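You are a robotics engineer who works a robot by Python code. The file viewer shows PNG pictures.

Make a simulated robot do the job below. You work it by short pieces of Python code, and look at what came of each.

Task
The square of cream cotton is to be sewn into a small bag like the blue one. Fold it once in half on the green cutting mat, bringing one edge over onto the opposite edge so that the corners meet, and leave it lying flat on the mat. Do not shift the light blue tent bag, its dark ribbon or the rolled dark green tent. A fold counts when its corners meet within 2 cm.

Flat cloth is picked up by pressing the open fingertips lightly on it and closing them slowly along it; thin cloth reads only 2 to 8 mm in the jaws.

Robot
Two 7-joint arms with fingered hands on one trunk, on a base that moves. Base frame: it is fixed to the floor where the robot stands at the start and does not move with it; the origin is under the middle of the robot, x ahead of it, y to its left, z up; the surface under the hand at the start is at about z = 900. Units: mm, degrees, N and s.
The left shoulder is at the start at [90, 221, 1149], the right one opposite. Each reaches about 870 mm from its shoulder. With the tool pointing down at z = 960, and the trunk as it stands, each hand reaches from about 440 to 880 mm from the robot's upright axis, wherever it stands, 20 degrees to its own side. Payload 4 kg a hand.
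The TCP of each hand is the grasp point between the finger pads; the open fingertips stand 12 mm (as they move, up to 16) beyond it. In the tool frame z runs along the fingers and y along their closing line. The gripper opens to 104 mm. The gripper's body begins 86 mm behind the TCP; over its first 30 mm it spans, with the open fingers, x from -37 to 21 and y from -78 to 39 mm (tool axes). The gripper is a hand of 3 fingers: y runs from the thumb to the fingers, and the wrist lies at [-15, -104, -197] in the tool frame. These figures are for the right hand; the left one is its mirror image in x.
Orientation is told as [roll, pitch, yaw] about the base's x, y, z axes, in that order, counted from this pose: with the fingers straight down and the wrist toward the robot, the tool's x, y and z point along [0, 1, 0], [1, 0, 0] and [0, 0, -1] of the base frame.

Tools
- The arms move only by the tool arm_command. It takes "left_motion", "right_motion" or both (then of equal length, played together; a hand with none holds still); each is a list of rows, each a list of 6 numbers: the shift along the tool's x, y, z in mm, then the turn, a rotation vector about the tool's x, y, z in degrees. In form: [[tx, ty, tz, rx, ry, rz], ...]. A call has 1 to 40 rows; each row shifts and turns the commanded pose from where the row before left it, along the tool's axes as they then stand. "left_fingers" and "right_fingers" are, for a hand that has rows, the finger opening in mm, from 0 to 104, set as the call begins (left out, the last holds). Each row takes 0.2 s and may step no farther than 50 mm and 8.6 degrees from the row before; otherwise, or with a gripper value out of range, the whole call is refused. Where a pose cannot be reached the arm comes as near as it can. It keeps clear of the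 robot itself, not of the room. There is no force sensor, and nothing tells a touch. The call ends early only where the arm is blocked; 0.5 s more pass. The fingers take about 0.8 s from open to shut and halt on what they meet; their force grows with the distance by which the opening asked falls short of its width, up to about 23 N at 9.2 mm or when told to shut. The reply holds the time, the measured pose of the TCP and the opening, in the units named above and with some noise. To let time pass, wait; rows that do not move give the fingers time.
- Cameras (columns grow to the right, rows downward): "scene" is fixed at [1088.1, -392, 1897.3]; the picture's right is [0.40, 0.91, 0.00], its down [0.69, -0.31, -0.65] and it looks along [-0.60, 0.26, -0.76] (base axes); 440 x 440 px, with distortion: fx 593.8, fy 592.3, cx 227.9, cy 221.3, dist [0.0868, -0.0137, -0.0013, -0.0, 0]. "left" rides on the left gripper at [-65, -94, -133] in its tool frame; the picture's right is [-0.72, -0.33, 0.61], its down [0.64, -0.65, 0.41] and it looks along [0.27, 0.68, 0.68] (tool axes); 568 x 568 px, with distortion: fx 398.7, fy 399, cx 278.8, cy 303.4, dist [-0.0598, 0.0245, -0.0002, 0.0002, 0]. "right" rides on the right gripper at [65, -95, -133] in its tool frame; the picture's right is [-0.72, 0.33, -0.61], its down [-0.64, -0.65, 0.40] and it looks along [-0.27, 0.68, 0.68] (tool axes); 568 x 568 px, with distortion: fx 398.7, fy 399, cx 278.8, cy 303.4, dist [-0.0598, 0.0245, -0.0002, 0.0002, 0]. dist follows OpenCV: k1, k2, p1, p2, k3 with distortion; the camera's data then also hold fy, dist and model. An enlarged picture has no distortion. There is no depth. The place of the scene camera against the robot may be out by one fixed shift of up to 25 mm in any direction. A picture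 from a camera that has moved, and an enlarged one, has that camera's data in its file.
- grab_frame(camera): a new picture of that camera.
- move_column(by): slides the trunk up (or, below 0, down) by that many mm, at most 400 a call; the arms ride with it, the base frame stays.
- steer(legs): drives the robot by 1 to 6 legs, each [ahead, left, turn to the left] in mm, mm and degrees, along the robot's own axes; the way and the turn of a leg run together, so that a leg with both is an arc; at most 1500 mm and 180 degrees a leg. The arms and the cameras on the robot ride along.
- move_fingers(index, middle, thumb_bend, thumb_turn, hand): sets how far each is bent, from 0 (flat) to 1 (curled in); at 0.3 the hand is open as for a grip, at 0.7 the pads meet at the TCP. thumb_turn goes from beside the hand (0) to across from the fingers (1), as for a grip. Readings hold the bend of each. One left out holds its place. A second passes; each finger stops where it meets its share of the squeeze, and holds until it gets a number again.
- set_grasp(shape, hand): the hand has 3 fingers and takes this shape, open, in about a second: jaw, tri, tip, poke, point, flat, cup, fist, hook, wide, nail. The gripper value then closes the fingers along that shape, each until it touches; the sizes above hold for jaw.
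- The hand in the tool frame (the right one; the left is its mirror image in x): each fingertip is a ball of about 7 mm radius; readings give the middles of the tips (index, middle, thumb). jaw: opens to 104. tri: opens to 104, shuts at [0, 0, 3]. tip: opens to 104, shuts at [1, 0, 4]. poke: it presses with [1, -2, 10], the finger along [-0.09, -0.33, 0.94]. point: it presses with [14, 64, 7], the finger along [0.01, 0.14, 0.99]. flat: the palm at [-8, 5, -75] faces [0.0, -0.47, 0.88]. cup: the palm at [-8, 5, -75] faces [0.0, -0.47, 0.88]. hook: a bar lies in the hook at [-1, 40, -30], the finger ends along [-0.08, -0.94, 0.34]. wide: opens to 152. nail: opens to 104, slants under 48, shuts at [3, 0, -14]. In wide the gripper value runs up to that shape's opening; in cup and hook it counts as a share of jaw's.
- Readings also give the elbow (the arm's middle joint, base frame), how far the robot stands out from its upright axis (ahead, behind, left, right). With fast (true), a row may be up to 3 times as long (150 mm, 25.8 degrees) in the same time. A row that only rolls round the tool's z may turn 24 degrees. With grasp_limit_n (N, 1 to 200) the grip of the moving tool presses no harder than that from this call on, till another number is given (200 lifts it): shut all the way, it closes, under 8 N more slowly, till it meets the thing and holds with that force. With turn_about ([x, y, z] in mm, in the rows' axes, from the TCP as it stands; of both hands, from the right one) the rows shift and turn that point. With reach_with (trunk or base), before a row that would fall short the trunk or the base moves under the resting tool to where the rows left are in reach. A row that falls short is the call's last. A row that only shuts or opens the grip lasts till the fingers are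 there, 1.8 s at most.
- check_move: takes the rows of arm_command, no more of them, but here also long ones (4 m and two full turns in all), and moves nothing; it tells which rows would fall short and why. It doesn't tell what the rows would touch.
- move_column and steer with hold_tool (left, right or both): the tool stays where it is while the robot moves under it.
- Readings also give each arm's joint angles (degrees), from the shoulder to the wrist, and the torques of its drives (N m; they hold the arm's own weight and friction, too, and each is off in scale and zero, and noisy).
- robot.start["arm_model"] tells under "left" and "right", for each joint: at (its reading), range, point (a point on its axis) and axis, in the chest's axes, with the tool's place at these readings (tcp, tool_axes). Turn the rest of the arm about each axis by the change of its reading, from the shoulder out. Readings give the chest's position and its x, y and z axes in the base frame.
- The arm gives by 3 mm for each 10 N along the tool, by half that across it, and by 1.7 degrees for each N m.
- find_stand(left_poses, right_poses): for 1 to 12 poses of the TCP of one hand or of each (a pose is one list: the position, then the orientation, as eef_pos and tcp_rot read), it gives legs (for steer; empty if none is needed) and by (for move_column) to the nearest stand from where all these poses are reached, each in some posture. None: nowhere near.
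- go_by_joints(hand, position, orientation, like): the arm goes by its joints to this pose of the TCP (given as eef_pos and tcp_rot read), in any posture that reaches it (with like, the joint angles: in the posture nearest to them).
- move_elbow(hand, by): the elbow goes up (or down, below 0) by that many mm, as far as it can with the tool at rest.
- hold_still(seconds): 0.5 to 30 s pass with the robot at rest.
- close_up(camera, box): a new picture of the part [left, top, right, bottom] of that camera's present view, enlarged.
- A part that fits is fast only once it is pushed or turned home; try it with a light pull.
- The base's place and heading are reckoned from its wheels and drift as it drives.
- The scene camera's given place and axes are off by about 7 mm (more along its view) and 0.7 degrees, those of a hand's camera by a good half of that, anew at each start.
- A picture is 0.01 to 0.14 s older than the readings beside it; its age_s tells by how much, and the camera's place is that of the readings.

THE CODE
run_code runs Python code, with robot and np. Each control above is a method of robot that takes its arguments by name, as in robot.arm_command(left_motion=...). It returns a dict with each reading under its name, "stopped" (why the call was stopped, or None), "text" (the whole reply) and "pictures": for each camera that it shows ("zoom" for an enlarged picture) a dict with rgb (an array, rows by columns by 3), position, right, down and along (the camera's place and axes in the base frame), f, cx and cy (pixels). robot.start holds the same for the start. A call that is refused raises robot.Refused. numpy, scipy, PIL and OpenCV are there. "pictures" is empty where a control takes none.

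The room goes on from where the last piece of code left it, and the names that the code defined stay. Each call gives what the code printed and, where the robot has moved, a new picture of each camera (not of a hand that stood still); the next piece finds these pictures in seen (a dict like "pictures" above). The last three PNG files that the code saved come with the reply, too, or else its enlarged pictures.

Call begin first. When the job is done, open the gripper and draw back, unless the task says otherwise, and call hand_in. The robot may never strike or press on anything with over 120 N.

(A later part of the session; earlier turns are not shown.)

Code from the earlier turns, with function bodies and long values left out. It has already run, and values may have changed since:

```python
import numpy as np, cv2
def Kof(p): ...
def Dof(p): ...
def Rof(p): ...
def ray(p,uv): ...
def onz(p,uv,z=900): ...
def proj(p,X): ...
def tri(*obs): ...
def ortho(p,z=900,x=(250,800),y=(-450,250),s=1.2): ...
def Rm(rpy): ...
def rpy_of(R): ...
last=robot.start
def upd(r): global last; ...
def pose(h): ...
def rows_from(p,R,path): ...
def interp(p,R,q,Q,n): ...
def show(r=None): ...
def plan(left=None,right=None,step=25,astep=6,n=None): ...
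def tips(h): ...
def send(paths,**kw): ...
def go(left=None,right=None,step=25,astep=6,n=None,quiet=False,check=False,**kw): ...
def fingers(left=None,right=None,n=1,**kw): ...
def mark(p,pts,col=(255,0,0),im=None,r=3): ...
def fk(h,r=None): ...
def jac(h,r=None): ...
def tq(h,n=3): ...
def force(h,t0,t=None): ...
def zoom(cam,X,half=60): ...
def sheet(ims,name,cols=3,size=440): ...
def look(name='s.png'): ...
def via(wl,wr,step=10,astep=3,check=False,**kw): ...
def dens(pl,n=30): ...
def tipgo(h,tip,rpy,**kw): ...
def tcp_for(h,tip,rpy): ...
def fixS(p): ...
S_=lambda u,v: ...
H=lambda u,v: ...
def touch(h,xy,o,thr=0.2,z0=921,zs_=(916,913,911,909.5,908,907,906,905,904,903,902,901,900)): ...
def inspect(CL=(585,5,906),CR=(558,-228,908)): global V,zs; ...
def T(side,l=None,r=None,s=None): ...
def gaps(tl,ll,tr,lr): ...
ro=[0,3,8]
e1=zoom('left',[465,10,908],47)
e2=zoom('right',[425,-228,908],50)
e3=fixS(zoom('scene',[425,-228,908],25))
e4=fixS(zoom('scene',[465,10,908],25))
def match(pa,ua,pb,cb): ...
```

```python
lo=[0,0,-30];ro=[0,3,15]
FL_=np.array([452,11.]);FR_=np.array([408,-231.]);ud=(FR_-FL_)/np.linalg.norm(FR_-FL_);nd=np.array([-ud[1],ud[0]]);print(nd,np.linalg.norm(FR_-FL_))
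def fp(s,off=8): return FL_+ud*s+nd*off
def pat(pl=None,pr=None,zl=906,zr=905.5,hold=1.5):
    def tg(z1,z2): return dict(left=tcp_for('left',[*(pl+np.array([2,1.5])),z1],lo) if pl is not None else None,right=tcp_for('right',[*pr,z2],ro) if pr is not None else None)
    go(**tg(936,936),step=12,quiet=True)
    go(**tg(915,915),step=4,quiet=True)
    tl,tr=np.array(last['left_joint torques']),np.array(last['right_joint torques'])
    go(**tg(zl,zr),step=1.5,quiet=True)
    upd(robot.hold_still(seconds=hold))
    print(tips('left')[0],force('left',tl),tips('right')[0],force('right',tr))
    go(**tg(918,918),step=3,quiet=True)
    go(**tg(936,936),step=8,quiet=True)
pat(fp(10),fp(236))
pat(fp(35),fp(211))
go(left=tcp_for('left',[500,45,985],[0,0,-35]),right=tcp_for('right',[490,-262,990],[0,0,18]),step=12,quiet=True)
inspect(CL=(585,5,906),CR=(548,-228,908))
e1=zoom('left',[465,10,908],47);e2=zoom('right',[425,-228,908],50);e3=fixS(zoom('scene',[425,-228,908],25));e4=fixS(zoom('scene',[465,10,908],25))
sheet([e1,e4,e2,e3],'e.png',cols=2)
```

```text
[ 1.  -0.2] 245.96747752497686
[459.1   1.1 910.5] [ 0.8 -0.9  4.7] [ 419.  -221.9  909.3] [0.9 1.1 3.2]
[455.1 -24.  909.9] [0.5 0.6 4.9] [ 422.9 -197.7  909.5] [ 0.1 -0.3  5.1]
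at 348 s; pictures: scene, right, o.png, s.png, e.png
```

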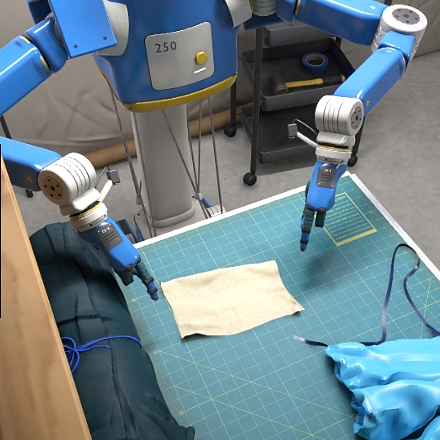

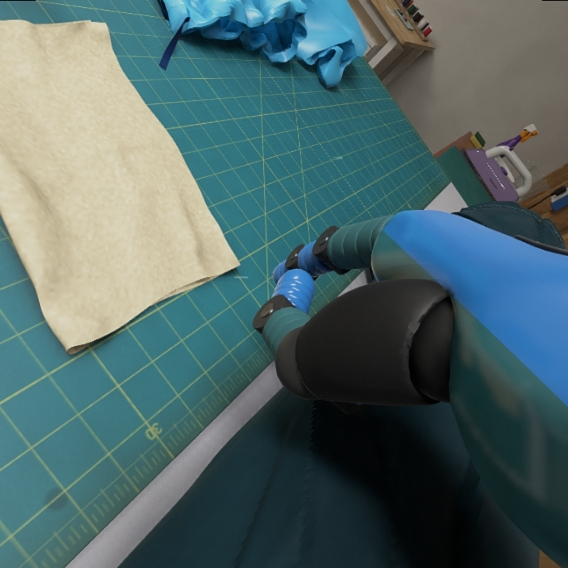

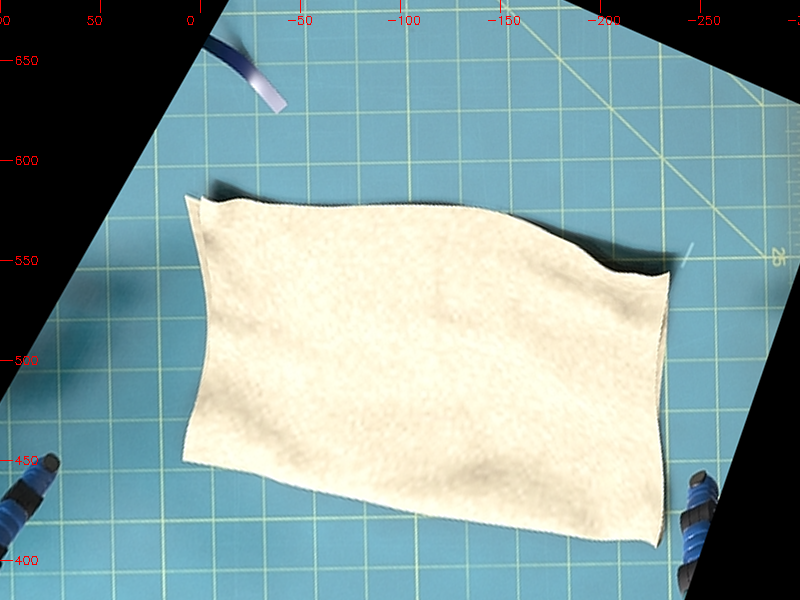

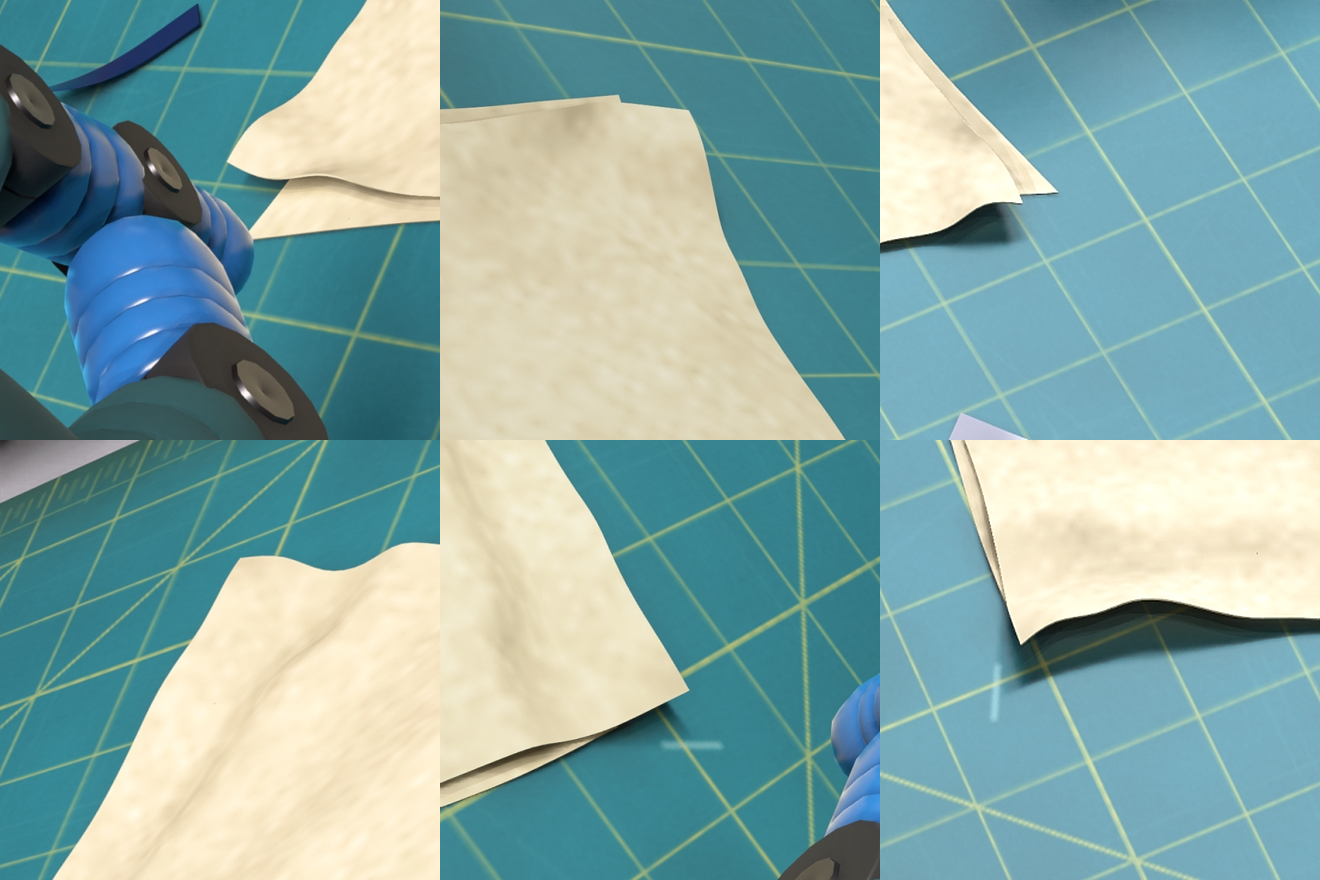

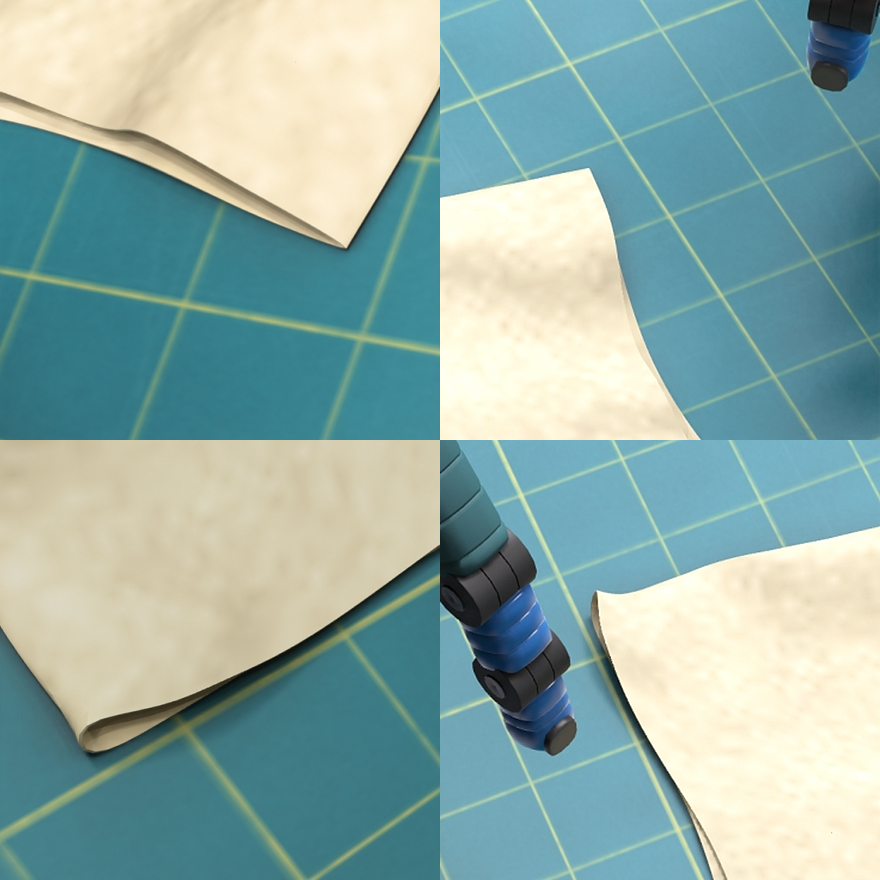

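```python
tl=T('L',l=(227,161),r=(249,111),s=(141,203));ll=T('L',r=(179,95),s=(178,193));print(tl,ll,tl[0]-ll[0],onz(V['LS'],(178,193),903))
tr=T('R',l=(240,119),r=(249,250),s=(141,204));print(tr, 'low edge vanishes at',onz(V['RR'],H(172,292),903))
match(e1,[(346,247),(300,220),(250,190),(200,163),(150,137),(110,130),(60,116)],e4,[(149,169),(160,195),(172,225),(180,265),(186,300),(198,345),(220,385),(252,439)])
match(e2,[(84,292),(110,275),(160,263),(220,244),(300,213),(360,180)],e3,[(157,152),(160,175),(168,205),(186,243),(215,290),(240,320),(262,360),(290,439)])
```

```text
(array([584.3,  -3.8, 911.4]), [1.5, 1.3, 1.2]) (array([581.1,   9.8, 901.4]), [0.6, 0.6]) [  3.3 -13.6   9.9] [582.3   8.6 903. ]
(array([ 546.1, -235.6,  911.6]), [2.2, 1.2, 1.9]) low edge vanishes at [ 532.4 -233.2  903. ]
(346, 247) (array([449.5,   9.3, 903.3]), [0.3, 0.3])
(300, 220) (array([454.9,   7.7, 906.8]), [0.0, 0.0])
(250, 190) (array([461.2,   5.8, 910.2]), [0.0, 0.0])
(200, 163) (array([468. ,   4. , 912.9]), [0.0, 0.0])
(150, 137) (array([475.7,   2. , 914.7]), [0.0, 0.0])
(110, 130) (array([485.2,  -0.3, 910.4]), [0.0, 0.0])
(60, 116) (array([496.8,  -3.2, 906.9]), [0.0, 0.0])
(84, 292) (array([ 407.2, -227.2,  904.9]), [0.6, 0.6])
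(110, 275) (array([ 409.5, -227.6,  908.2]), [0.7, 0.7])
(160, 263) (array([ 413.4, -229.2,  912.7]), [0.0, 0.0])
(220, 244) (array([ 420.8, -230.8,  912.6]), [0.0, 0.0])
(300, 213) (array([ 429.9, -232.5,  916.1]), [0.3, 0.3])
(360, 180) (array([ 434.5, -233.8,  924.8]), [0.4, 0.4])
at 348 s; pictures: none, as the robot has not moved
```

```python
lo=[0,-3,-22]
go(left=tcp_for('left',[578,-36,945],lo),right=tcp_for('right',[520,-150,975],[0,0,35]),step=12,quiet=True)
print(tips('left')[0])
zl,t0=touch('left',(578,-36),lo,thr=0.12,zs_=(915,912,910,908.5,907.5,906.5,905.5,904.5,903.5))
C=[578,-8,908]
A=[zoom('right',C,60),zoom('scene',C,25)]
for x,y in ((577,-31),(576,-27)):
    tipgo('left',[x,y,zl],lo,step=1,quiet=True);print(tips('left')[0],force('left',t0))
    A+=[zoom('right',C,60),zoom('scene',C,25)]
sheet(A[0::2]+A[1::2],'s.png')
```

```text
[576.9 -37.7 946.2]
left touch cmd z 906.5 tip [577.  -36.7 909.2] [0.13, -0.26, -0.04] [-0.5  0.1  3.5]
[575.8 -33.1 909. ] [ 0.4 -1.2  3.2]
[573.4 -27.5 908.2] [ 0.  -0.9  3.3]
at 362 s; pictures: scene, right, left, s.png
```

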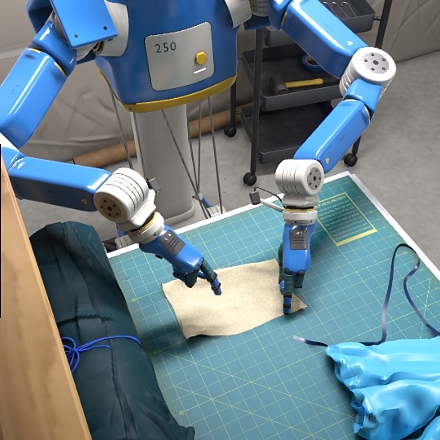

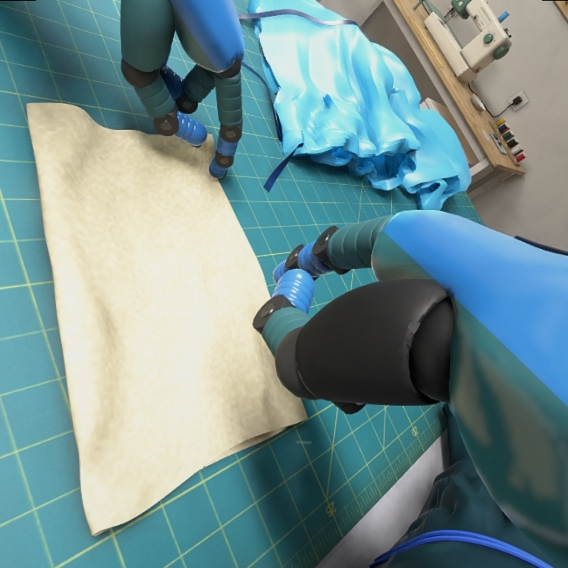

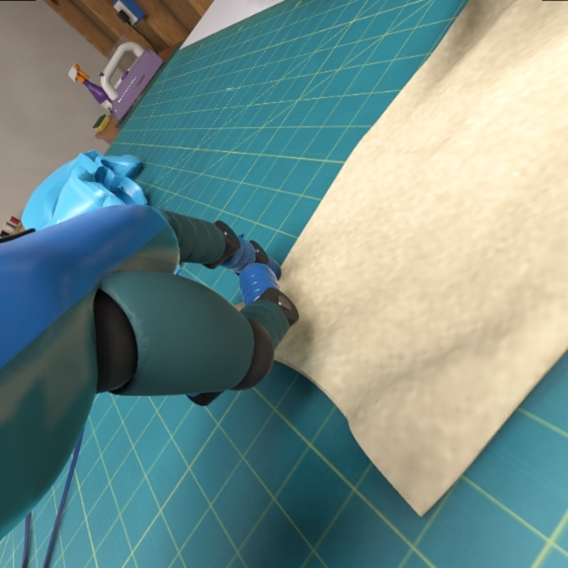

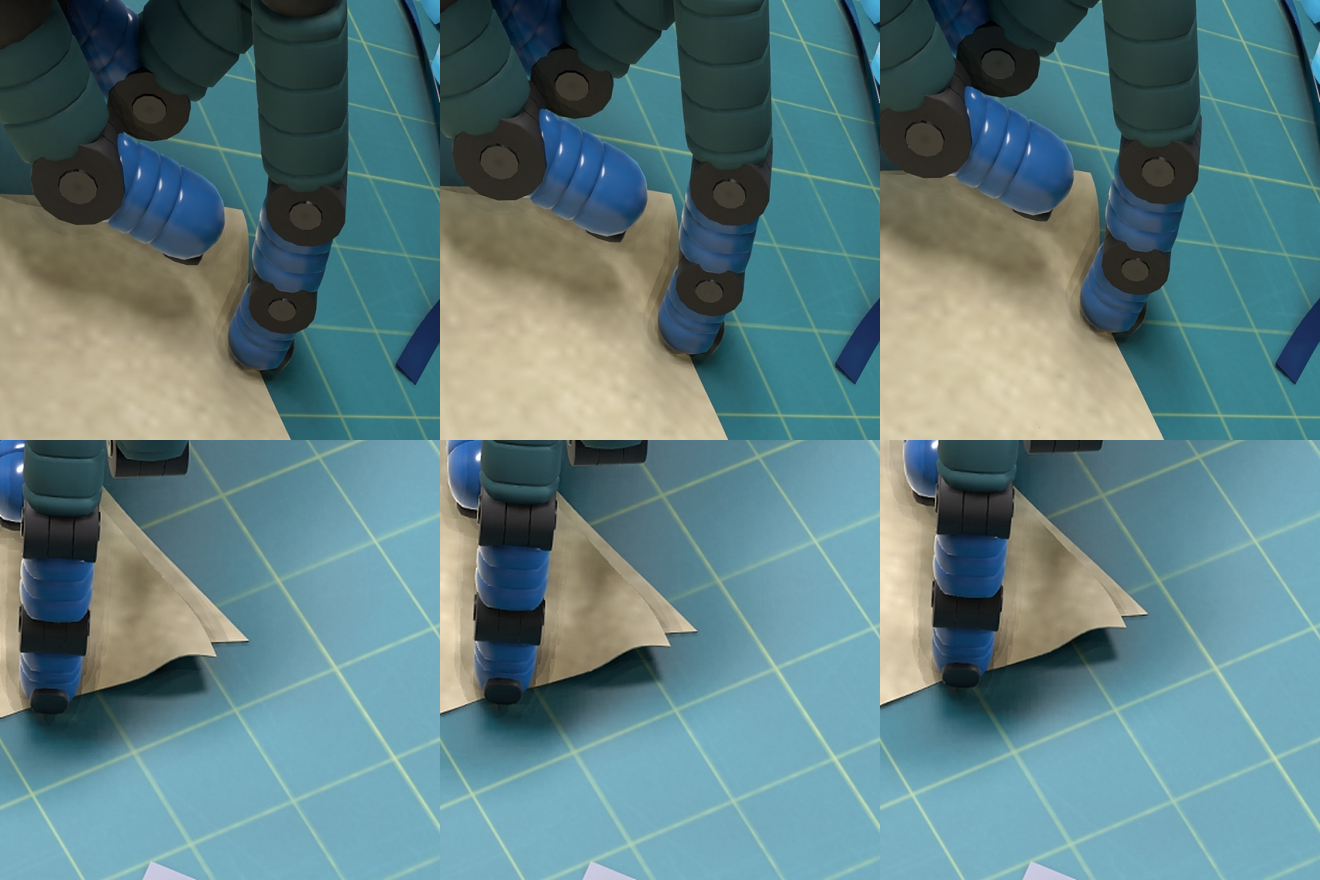

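```python
A=[]
for x,y in ((577,-23),(578,-19)):
    tipgo('left',[x,y,zl],lo,step=1,quiet=True);print(tips('left')[0],force('left',t0))
    A+=[zoom('right',C,60),zoom('scene',[578,5,908],25)]
tipgo('left',[578,-19,920],lo,step=2,quiet=True)
tipgo('left',[572,-19,950],lo,step=8,quiet=True)
A+=[zoom('right',C,60),zoom('scene',[578,5,908],25)]
sheet(A[0::2]+A[1::2],'e.png')
go(left=tcp_for('left',[520,70,985],[0,0,-35]),right=tcp_for('right',[495,-262,990],[0,0,18]),step=12,quiet=True)
inspect(CL=(582,15,906),CR=(548,-220,908))
```

```text
[574.8 -25.5 908.1] [-0.4 -0.8  3.5]
[574.9 -20.1 908.3] [ 0.5 -1.3  2.4]
at 370 s; pictures: scene, right, left, e.png, o.png, s.png
```

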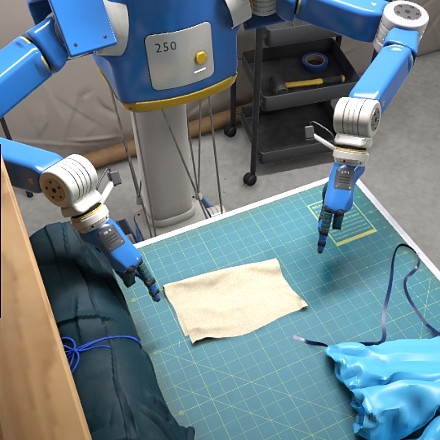

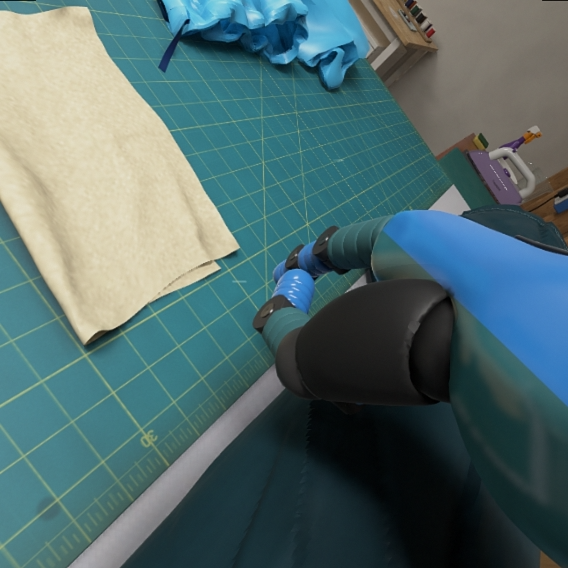

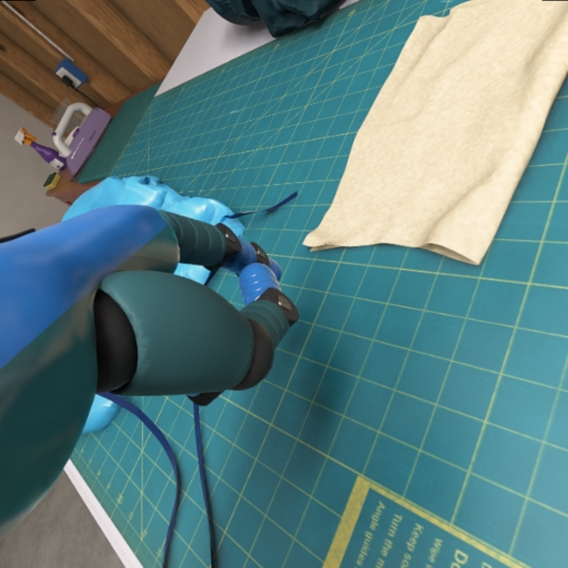

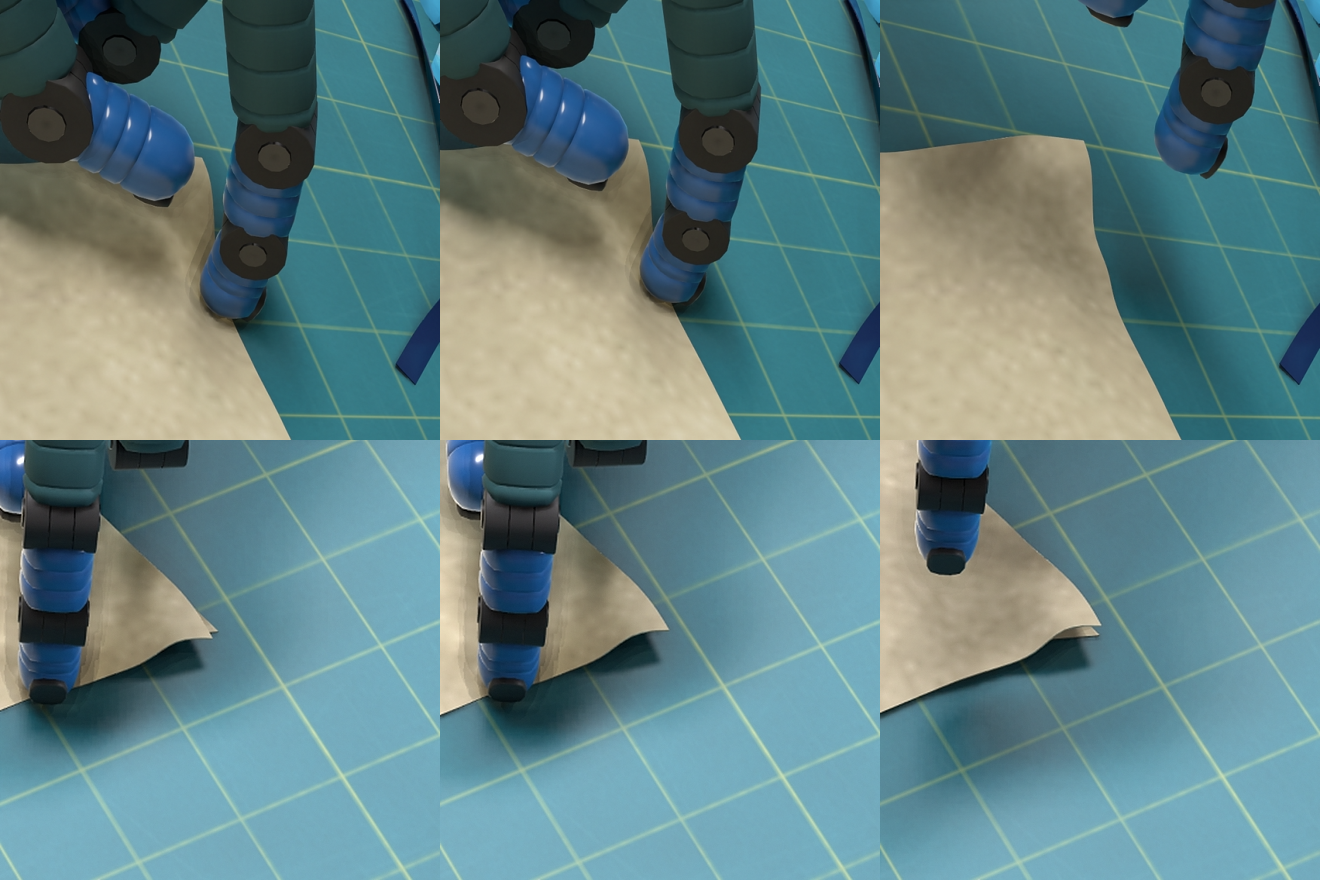

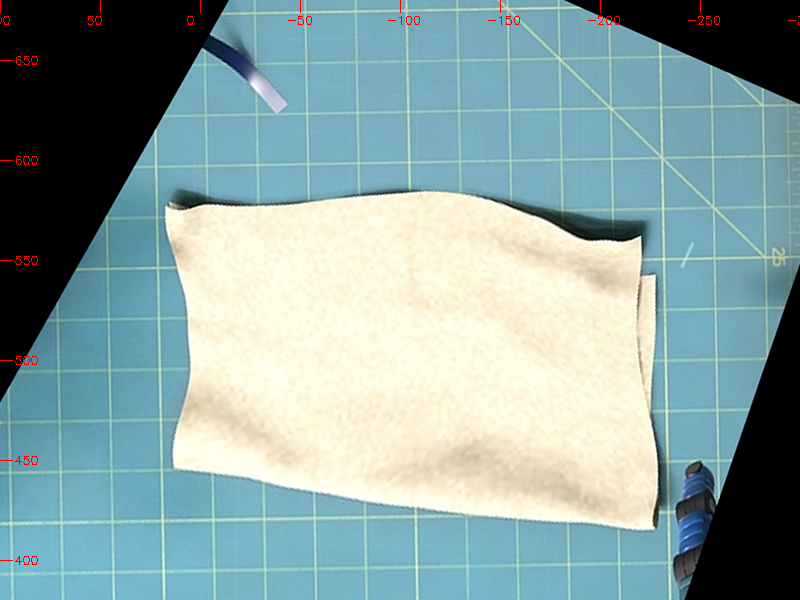

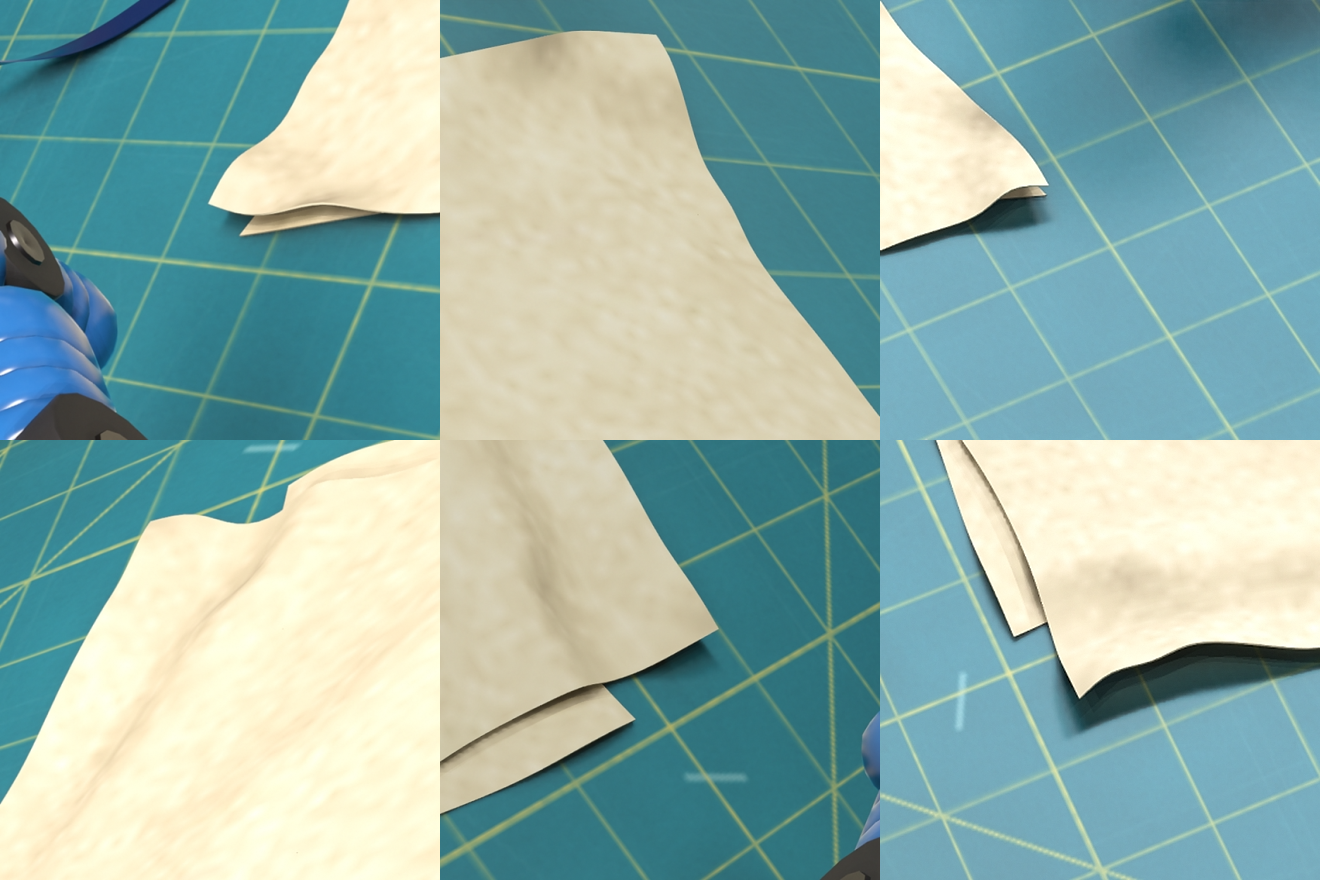

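```python
gaps(T('L',l=(208,204),r=(217,35),s=(168,185)),T('L',l=(240,236),s=(166,195)),T('R',l=(150,81),r=(278,189),s=(200,258)),T('R',r=(195,279),s=(135,197)))
lo=[0,-3,-28]
go(left=tcp_for('left',[578,-112,945],lo),step=12,quiet=True)
print(tips('left')[0])
zl,t0=touch('left',(578,-112),lo,thr=0.12,zs_=(915,912,910,908.5,907.5,906.5,905.5,904.5,903.5))
CL=(578,10,906);CR=(548,-222,908)
def three(): return [fixS(zoom('scene',CL,25)),fixS(zoom('scene',CR,25)),zoom('right',CR,50)]
A=three()
for x,y in ((576,-116),(574,-120)):
    tipgo('left',[x,y,zl],lo,step=1,quiet=True);print(tips('left')[0],force('left',t0))
    A+=three()
sheet(A,'s.png')
```

```text
left top (array([580.4,  15. , 911.3]), [0.6, 0.8, 0.5]) low (array([578.7,  16.3, 903.1]), [0.1, 0.1]) d [ 1.7 -1.3  8.3] xy 2.2 3d 8.5
right top (array([ 563.5, -220.6,  909.9]), [1.9, 1.3, 1.7]) low (array([ 541.3, -225.9,  901.3]), [0.8, 0.8]) d [22.2  5.3  8.6] xy 22.8 3d 24.4
[ 573.6 -113.4  946.9]
left touch cmd z 906.5 tip [ 576.2 -113.3  910. ] [0.18, -0.12, -0.06] [-0.1  0.6  2.6]
[ 573.3 -116.7  908.8] [0.4 0.2 2.8]
[ 571.6 -119.8  907.6] [ 1.3 -0.7  0.1]
at 384 s; pictures: scene, left, s.png
```

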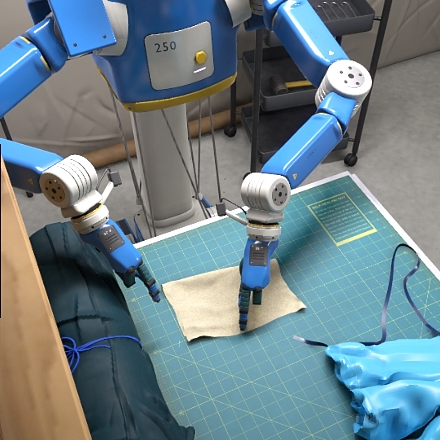

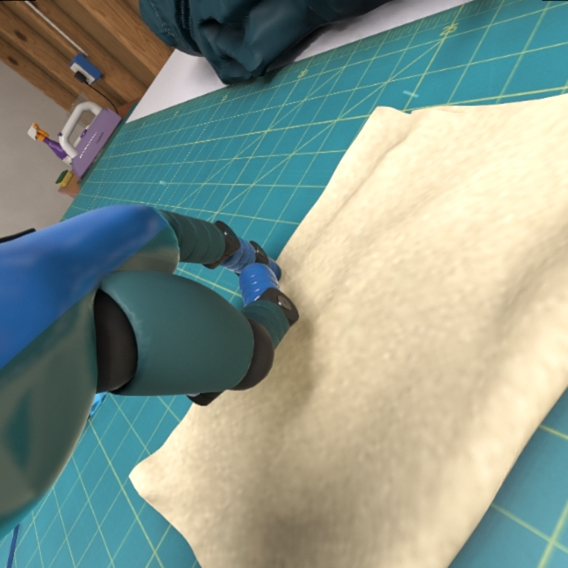

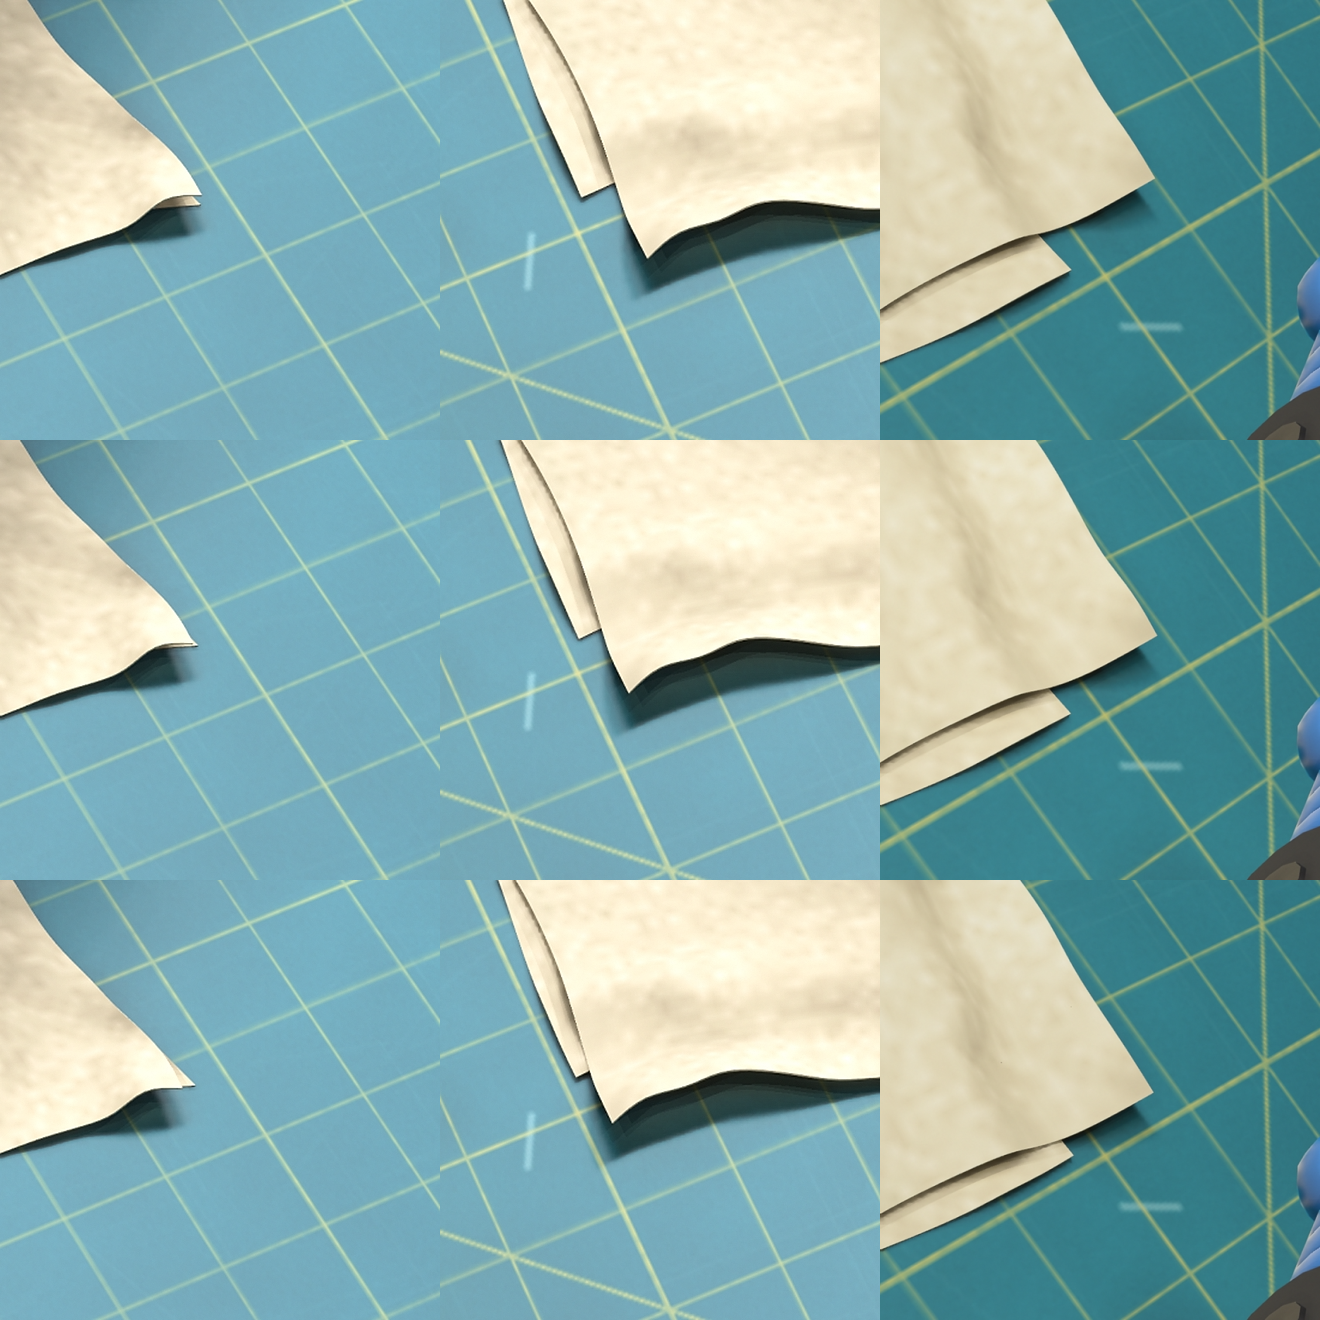

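```python
A=[]
for x,y in ((571,-122.5),(568,-125)):
    tipgo('left',[x,y,zl],lo,step=1,quiet=True);print(tips('left')[0],force('left',t0))
    A+=three()
sheet(A,'s.png')
```

```text
[ 569.4 -124.9  907. ] [-0.7  0.5  2.5]
[ 566.5 -124.8  909.5] [ 0.9 -0.5  1.7]
at 386 s; pictures: scene, left, s.png
```

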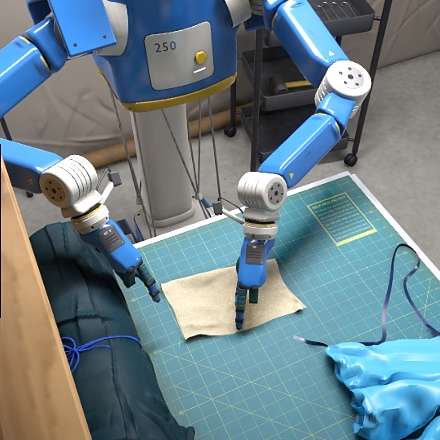

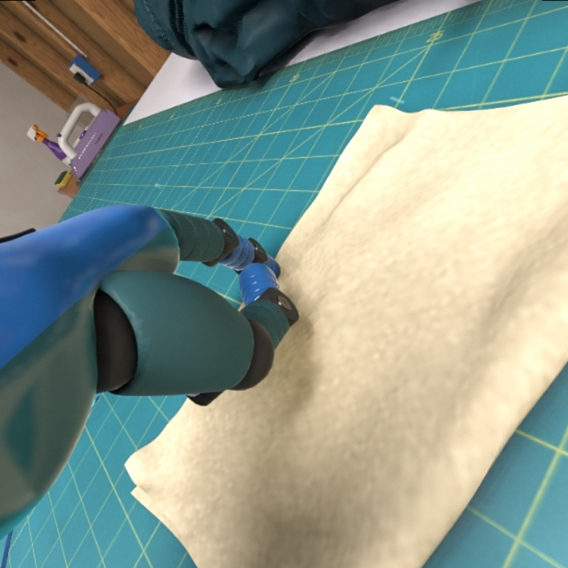

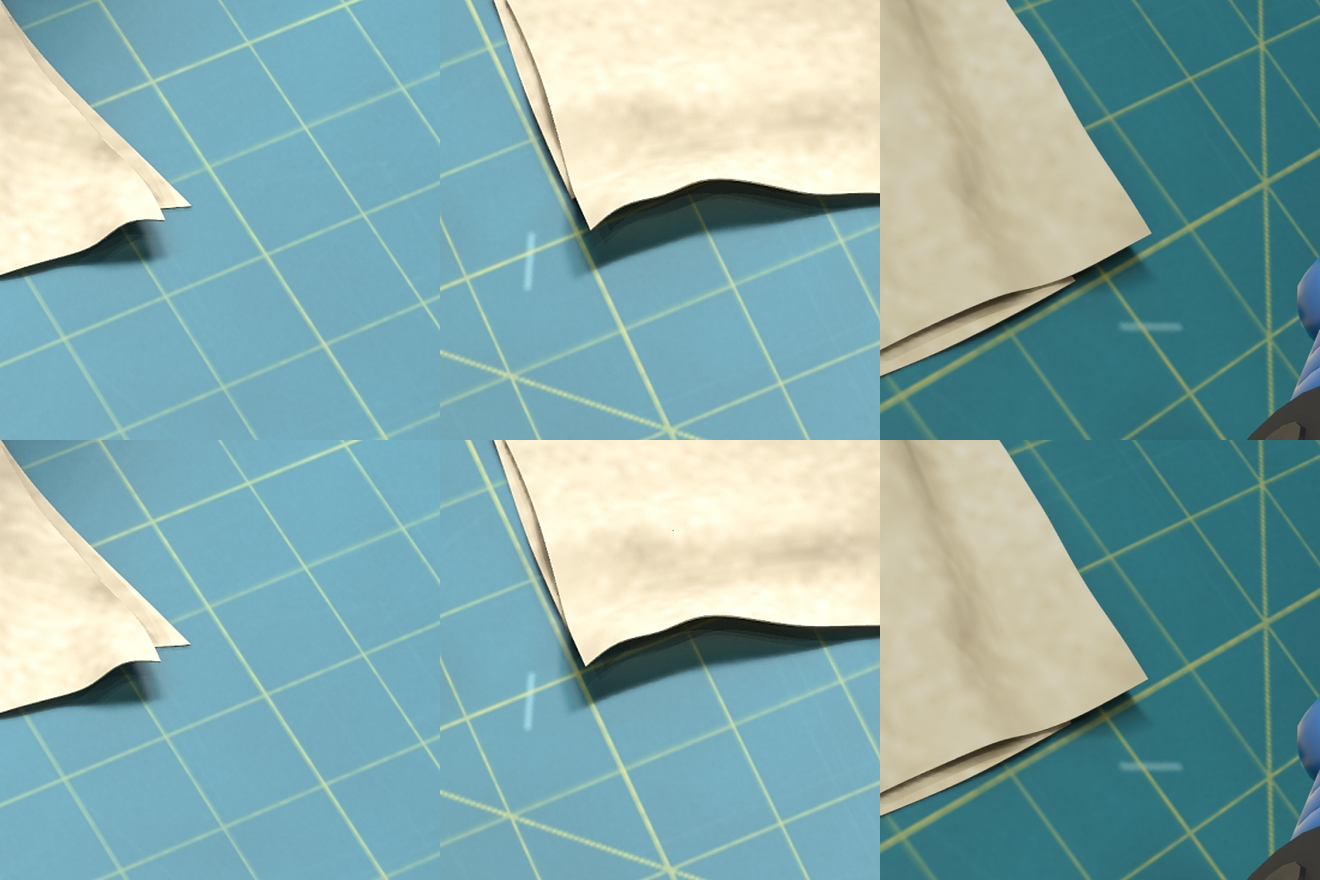

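```python
A=[]
for x,y in ((565,-124.5),(562,-124)):
    tipgo('left',[x,y,zl],lo,step=1,quiet=True);print(tips('left')[0],force('left',t0))
    A+=three()
sheet(A,'e.png')
tipgo('left',[562,-124,918],lo,step=2,quiet=True)
tipgo('left',[558,-120,955],lo,step=8,quiet=True)
go(left=tcp_for('left',[520,60,985],[0,0,-35]),step=12,quiet=True)
inspect(CL=(578,10,906),CR=(548,-222,908))
```

```text
[ 559.9 -124.3  910. ] [-0.4 -0.1  2.6]
[ 560.6 -125.2  908.9] [ 0.4 -0.8  2.9]
at 395 s; pictures: scene, left, e.png, o.png, s.png
```

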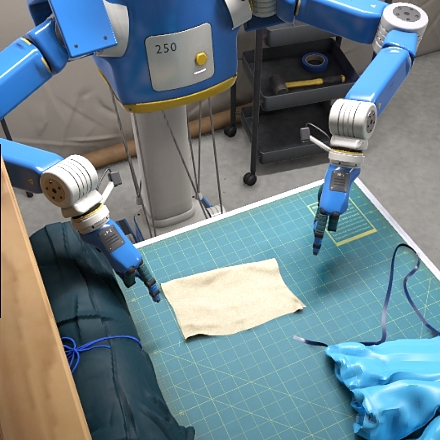

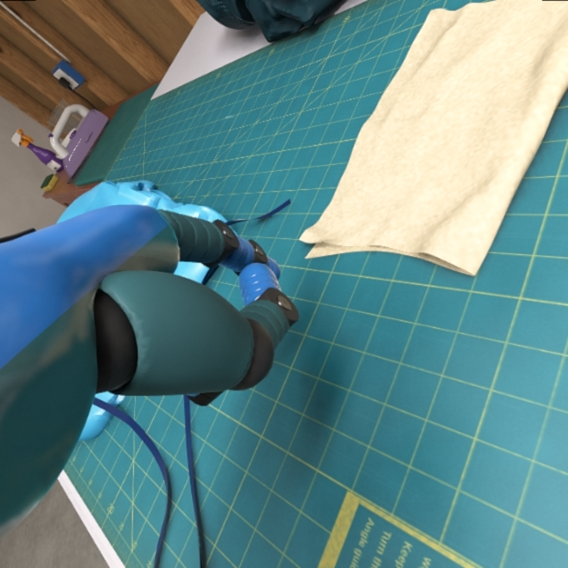

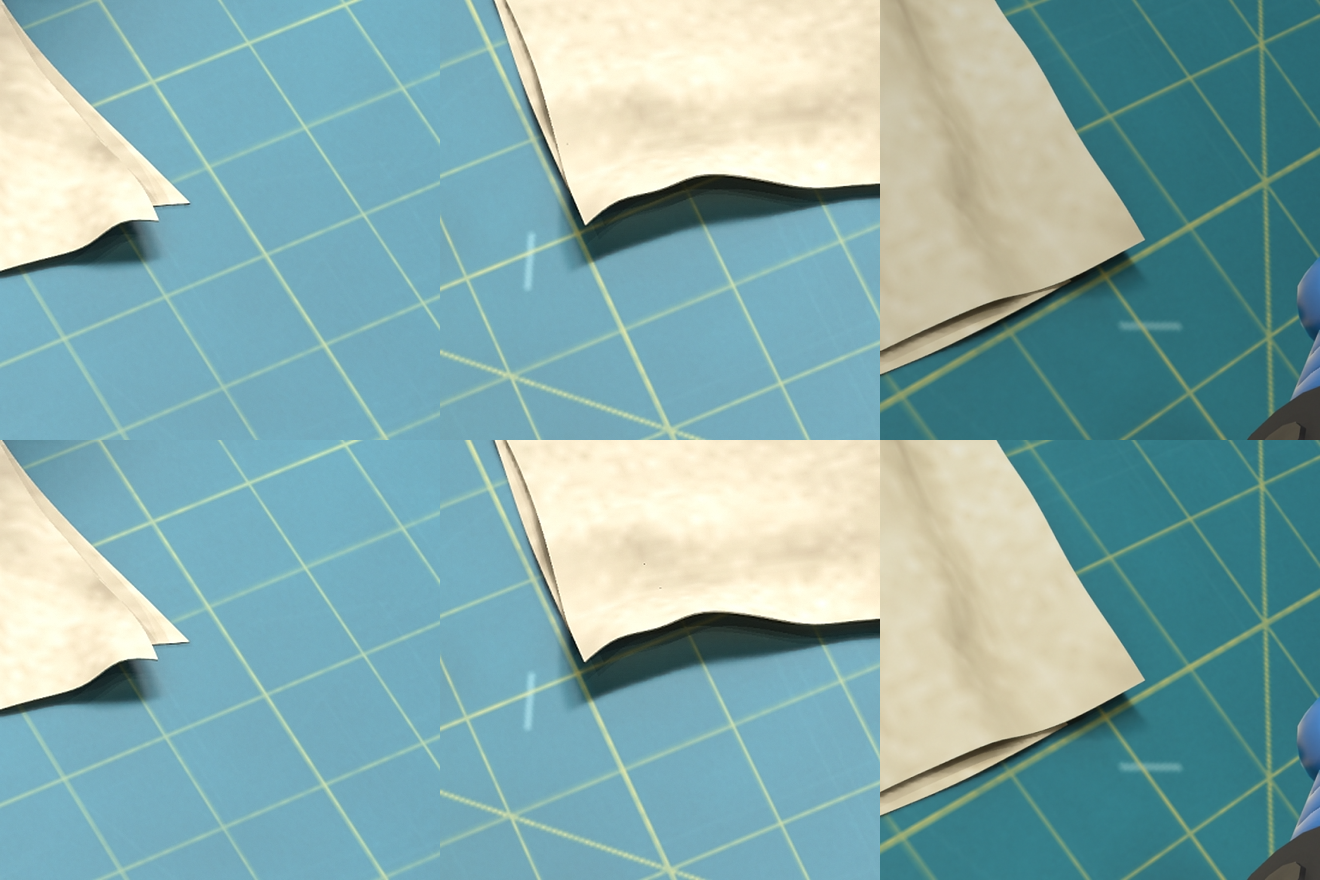

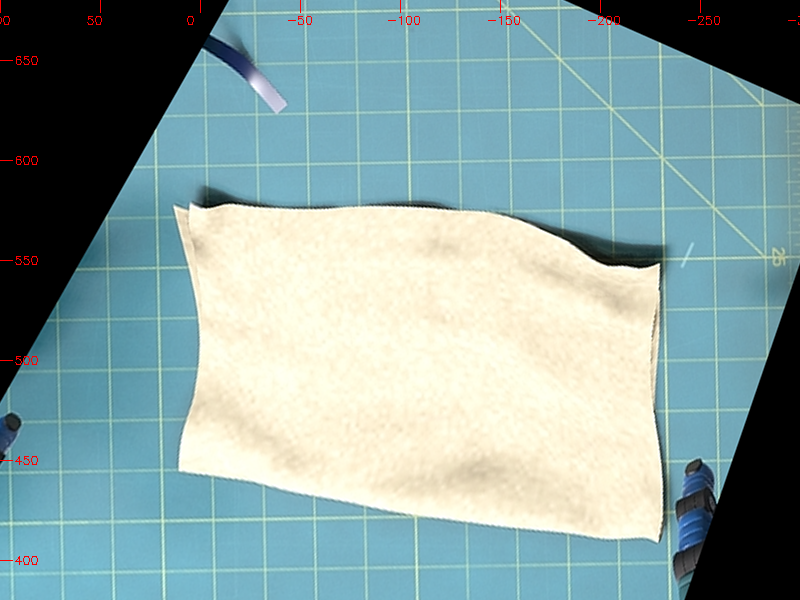

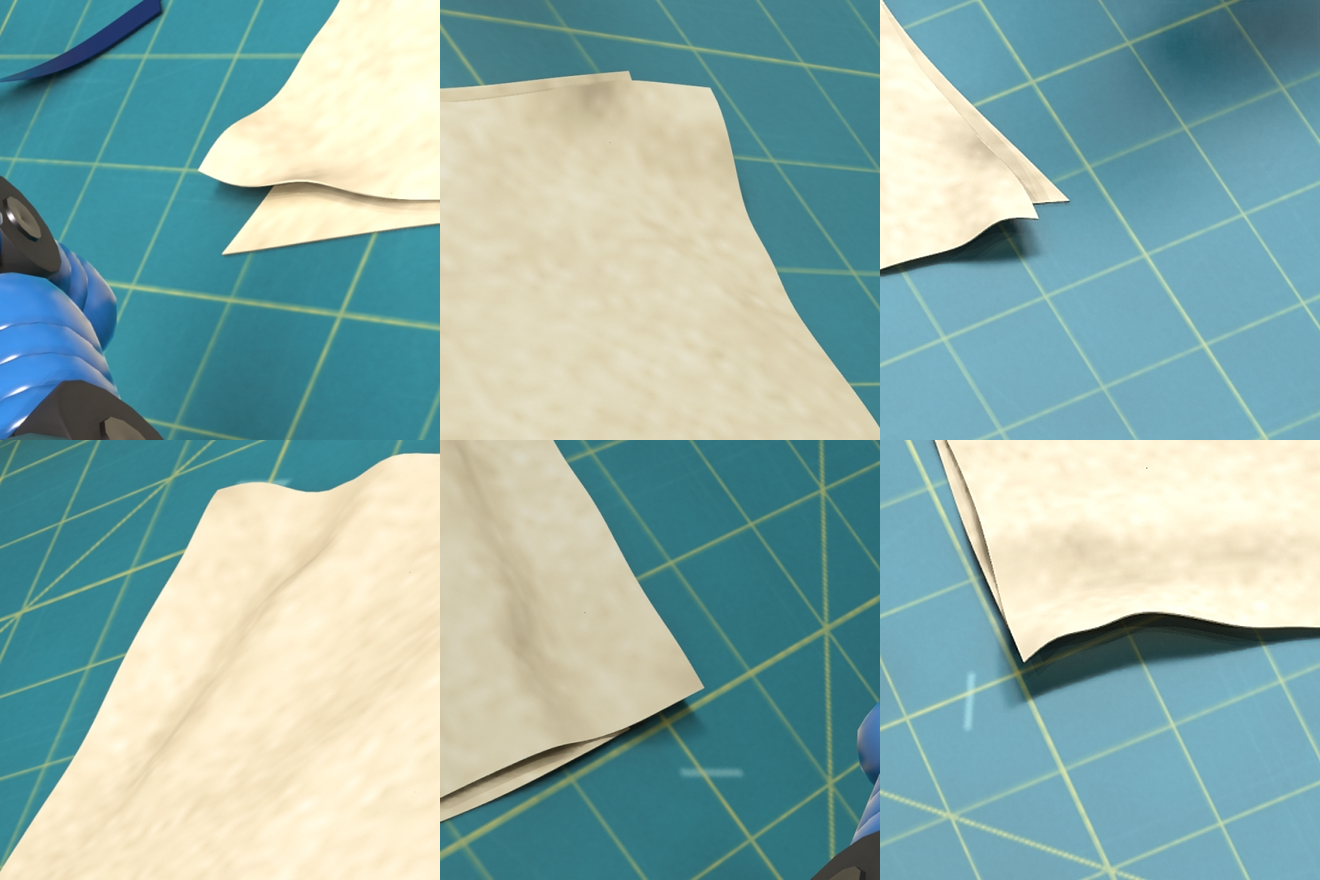

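```python
lr=onz(V['RR'],H(191,289),902.5)
gaps(T('L',l=(198,170),r=(270,88),s=(159,219)),T('L',l=(222,254),r=(189,71),s=(190,202)),T('R',l=(217,51),r=(264,248),s=(144,222)),(lr,0))
```

```text
left top (array([582.7,   2.7, 910.9]), [1.0, 1.0, 0.1]) low (array([577. ,  14.7, 902.3]), [1.0, 0.9, 0.1]) d [  5.7 -12.    8.7] xy 13.3 3d 15.9
right top (array([ 551.4, -230.2,  910.3]), [0.8, 0.7, 0.6]) low (array([ 538. , -228.8,  902.5]), 0) d [13.4 -1.4  7.8] xy 13.5 3d 15.6
at 395 s; pictures: none, as the robot has not moved
```

```python
lo=[0,0,-50];ro=[0,0,35]
go(left=tcp_for('left',[574,14,945],lo),right=tcp_for('right',[470,-60,975],ro),step=12,quiet=True)
go(right=tcp_for('right',[497,-14,945],ro),step=12,quiet=True)
tipgo('left',[574,14,920],lo,step=5,quiet=True)
print(tips('left')[0],tips('right')[0]);show()
CL=(575,8,906)
sheet([zoom('right',CL,47),zoom('scene',CL,25),look()],'s.png')
```

```text
[572.   14.3 918.1] [497.6 -12.9 944.2]
t 402.8 stopped None
left [543.0, 70.6, 918.5] [-0.5, -0.1, -50.1] w 96.0 elbow [229.4, 355.6, 1139.9] q [66.0, 41.2, -62.6, 72.5, 83.4, -50.4, -10.7]
right [454.1, -60.6, 944.0] [-0.3, 0.1, 35.2] w 0.0 elbow [192.5, -386.7, 1087.3] q [51.8, 43.2, -47.0, 102.8, 52.7, -68.6, 25.1]
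at 403 s; pictures: scene, right, left, s.png
```

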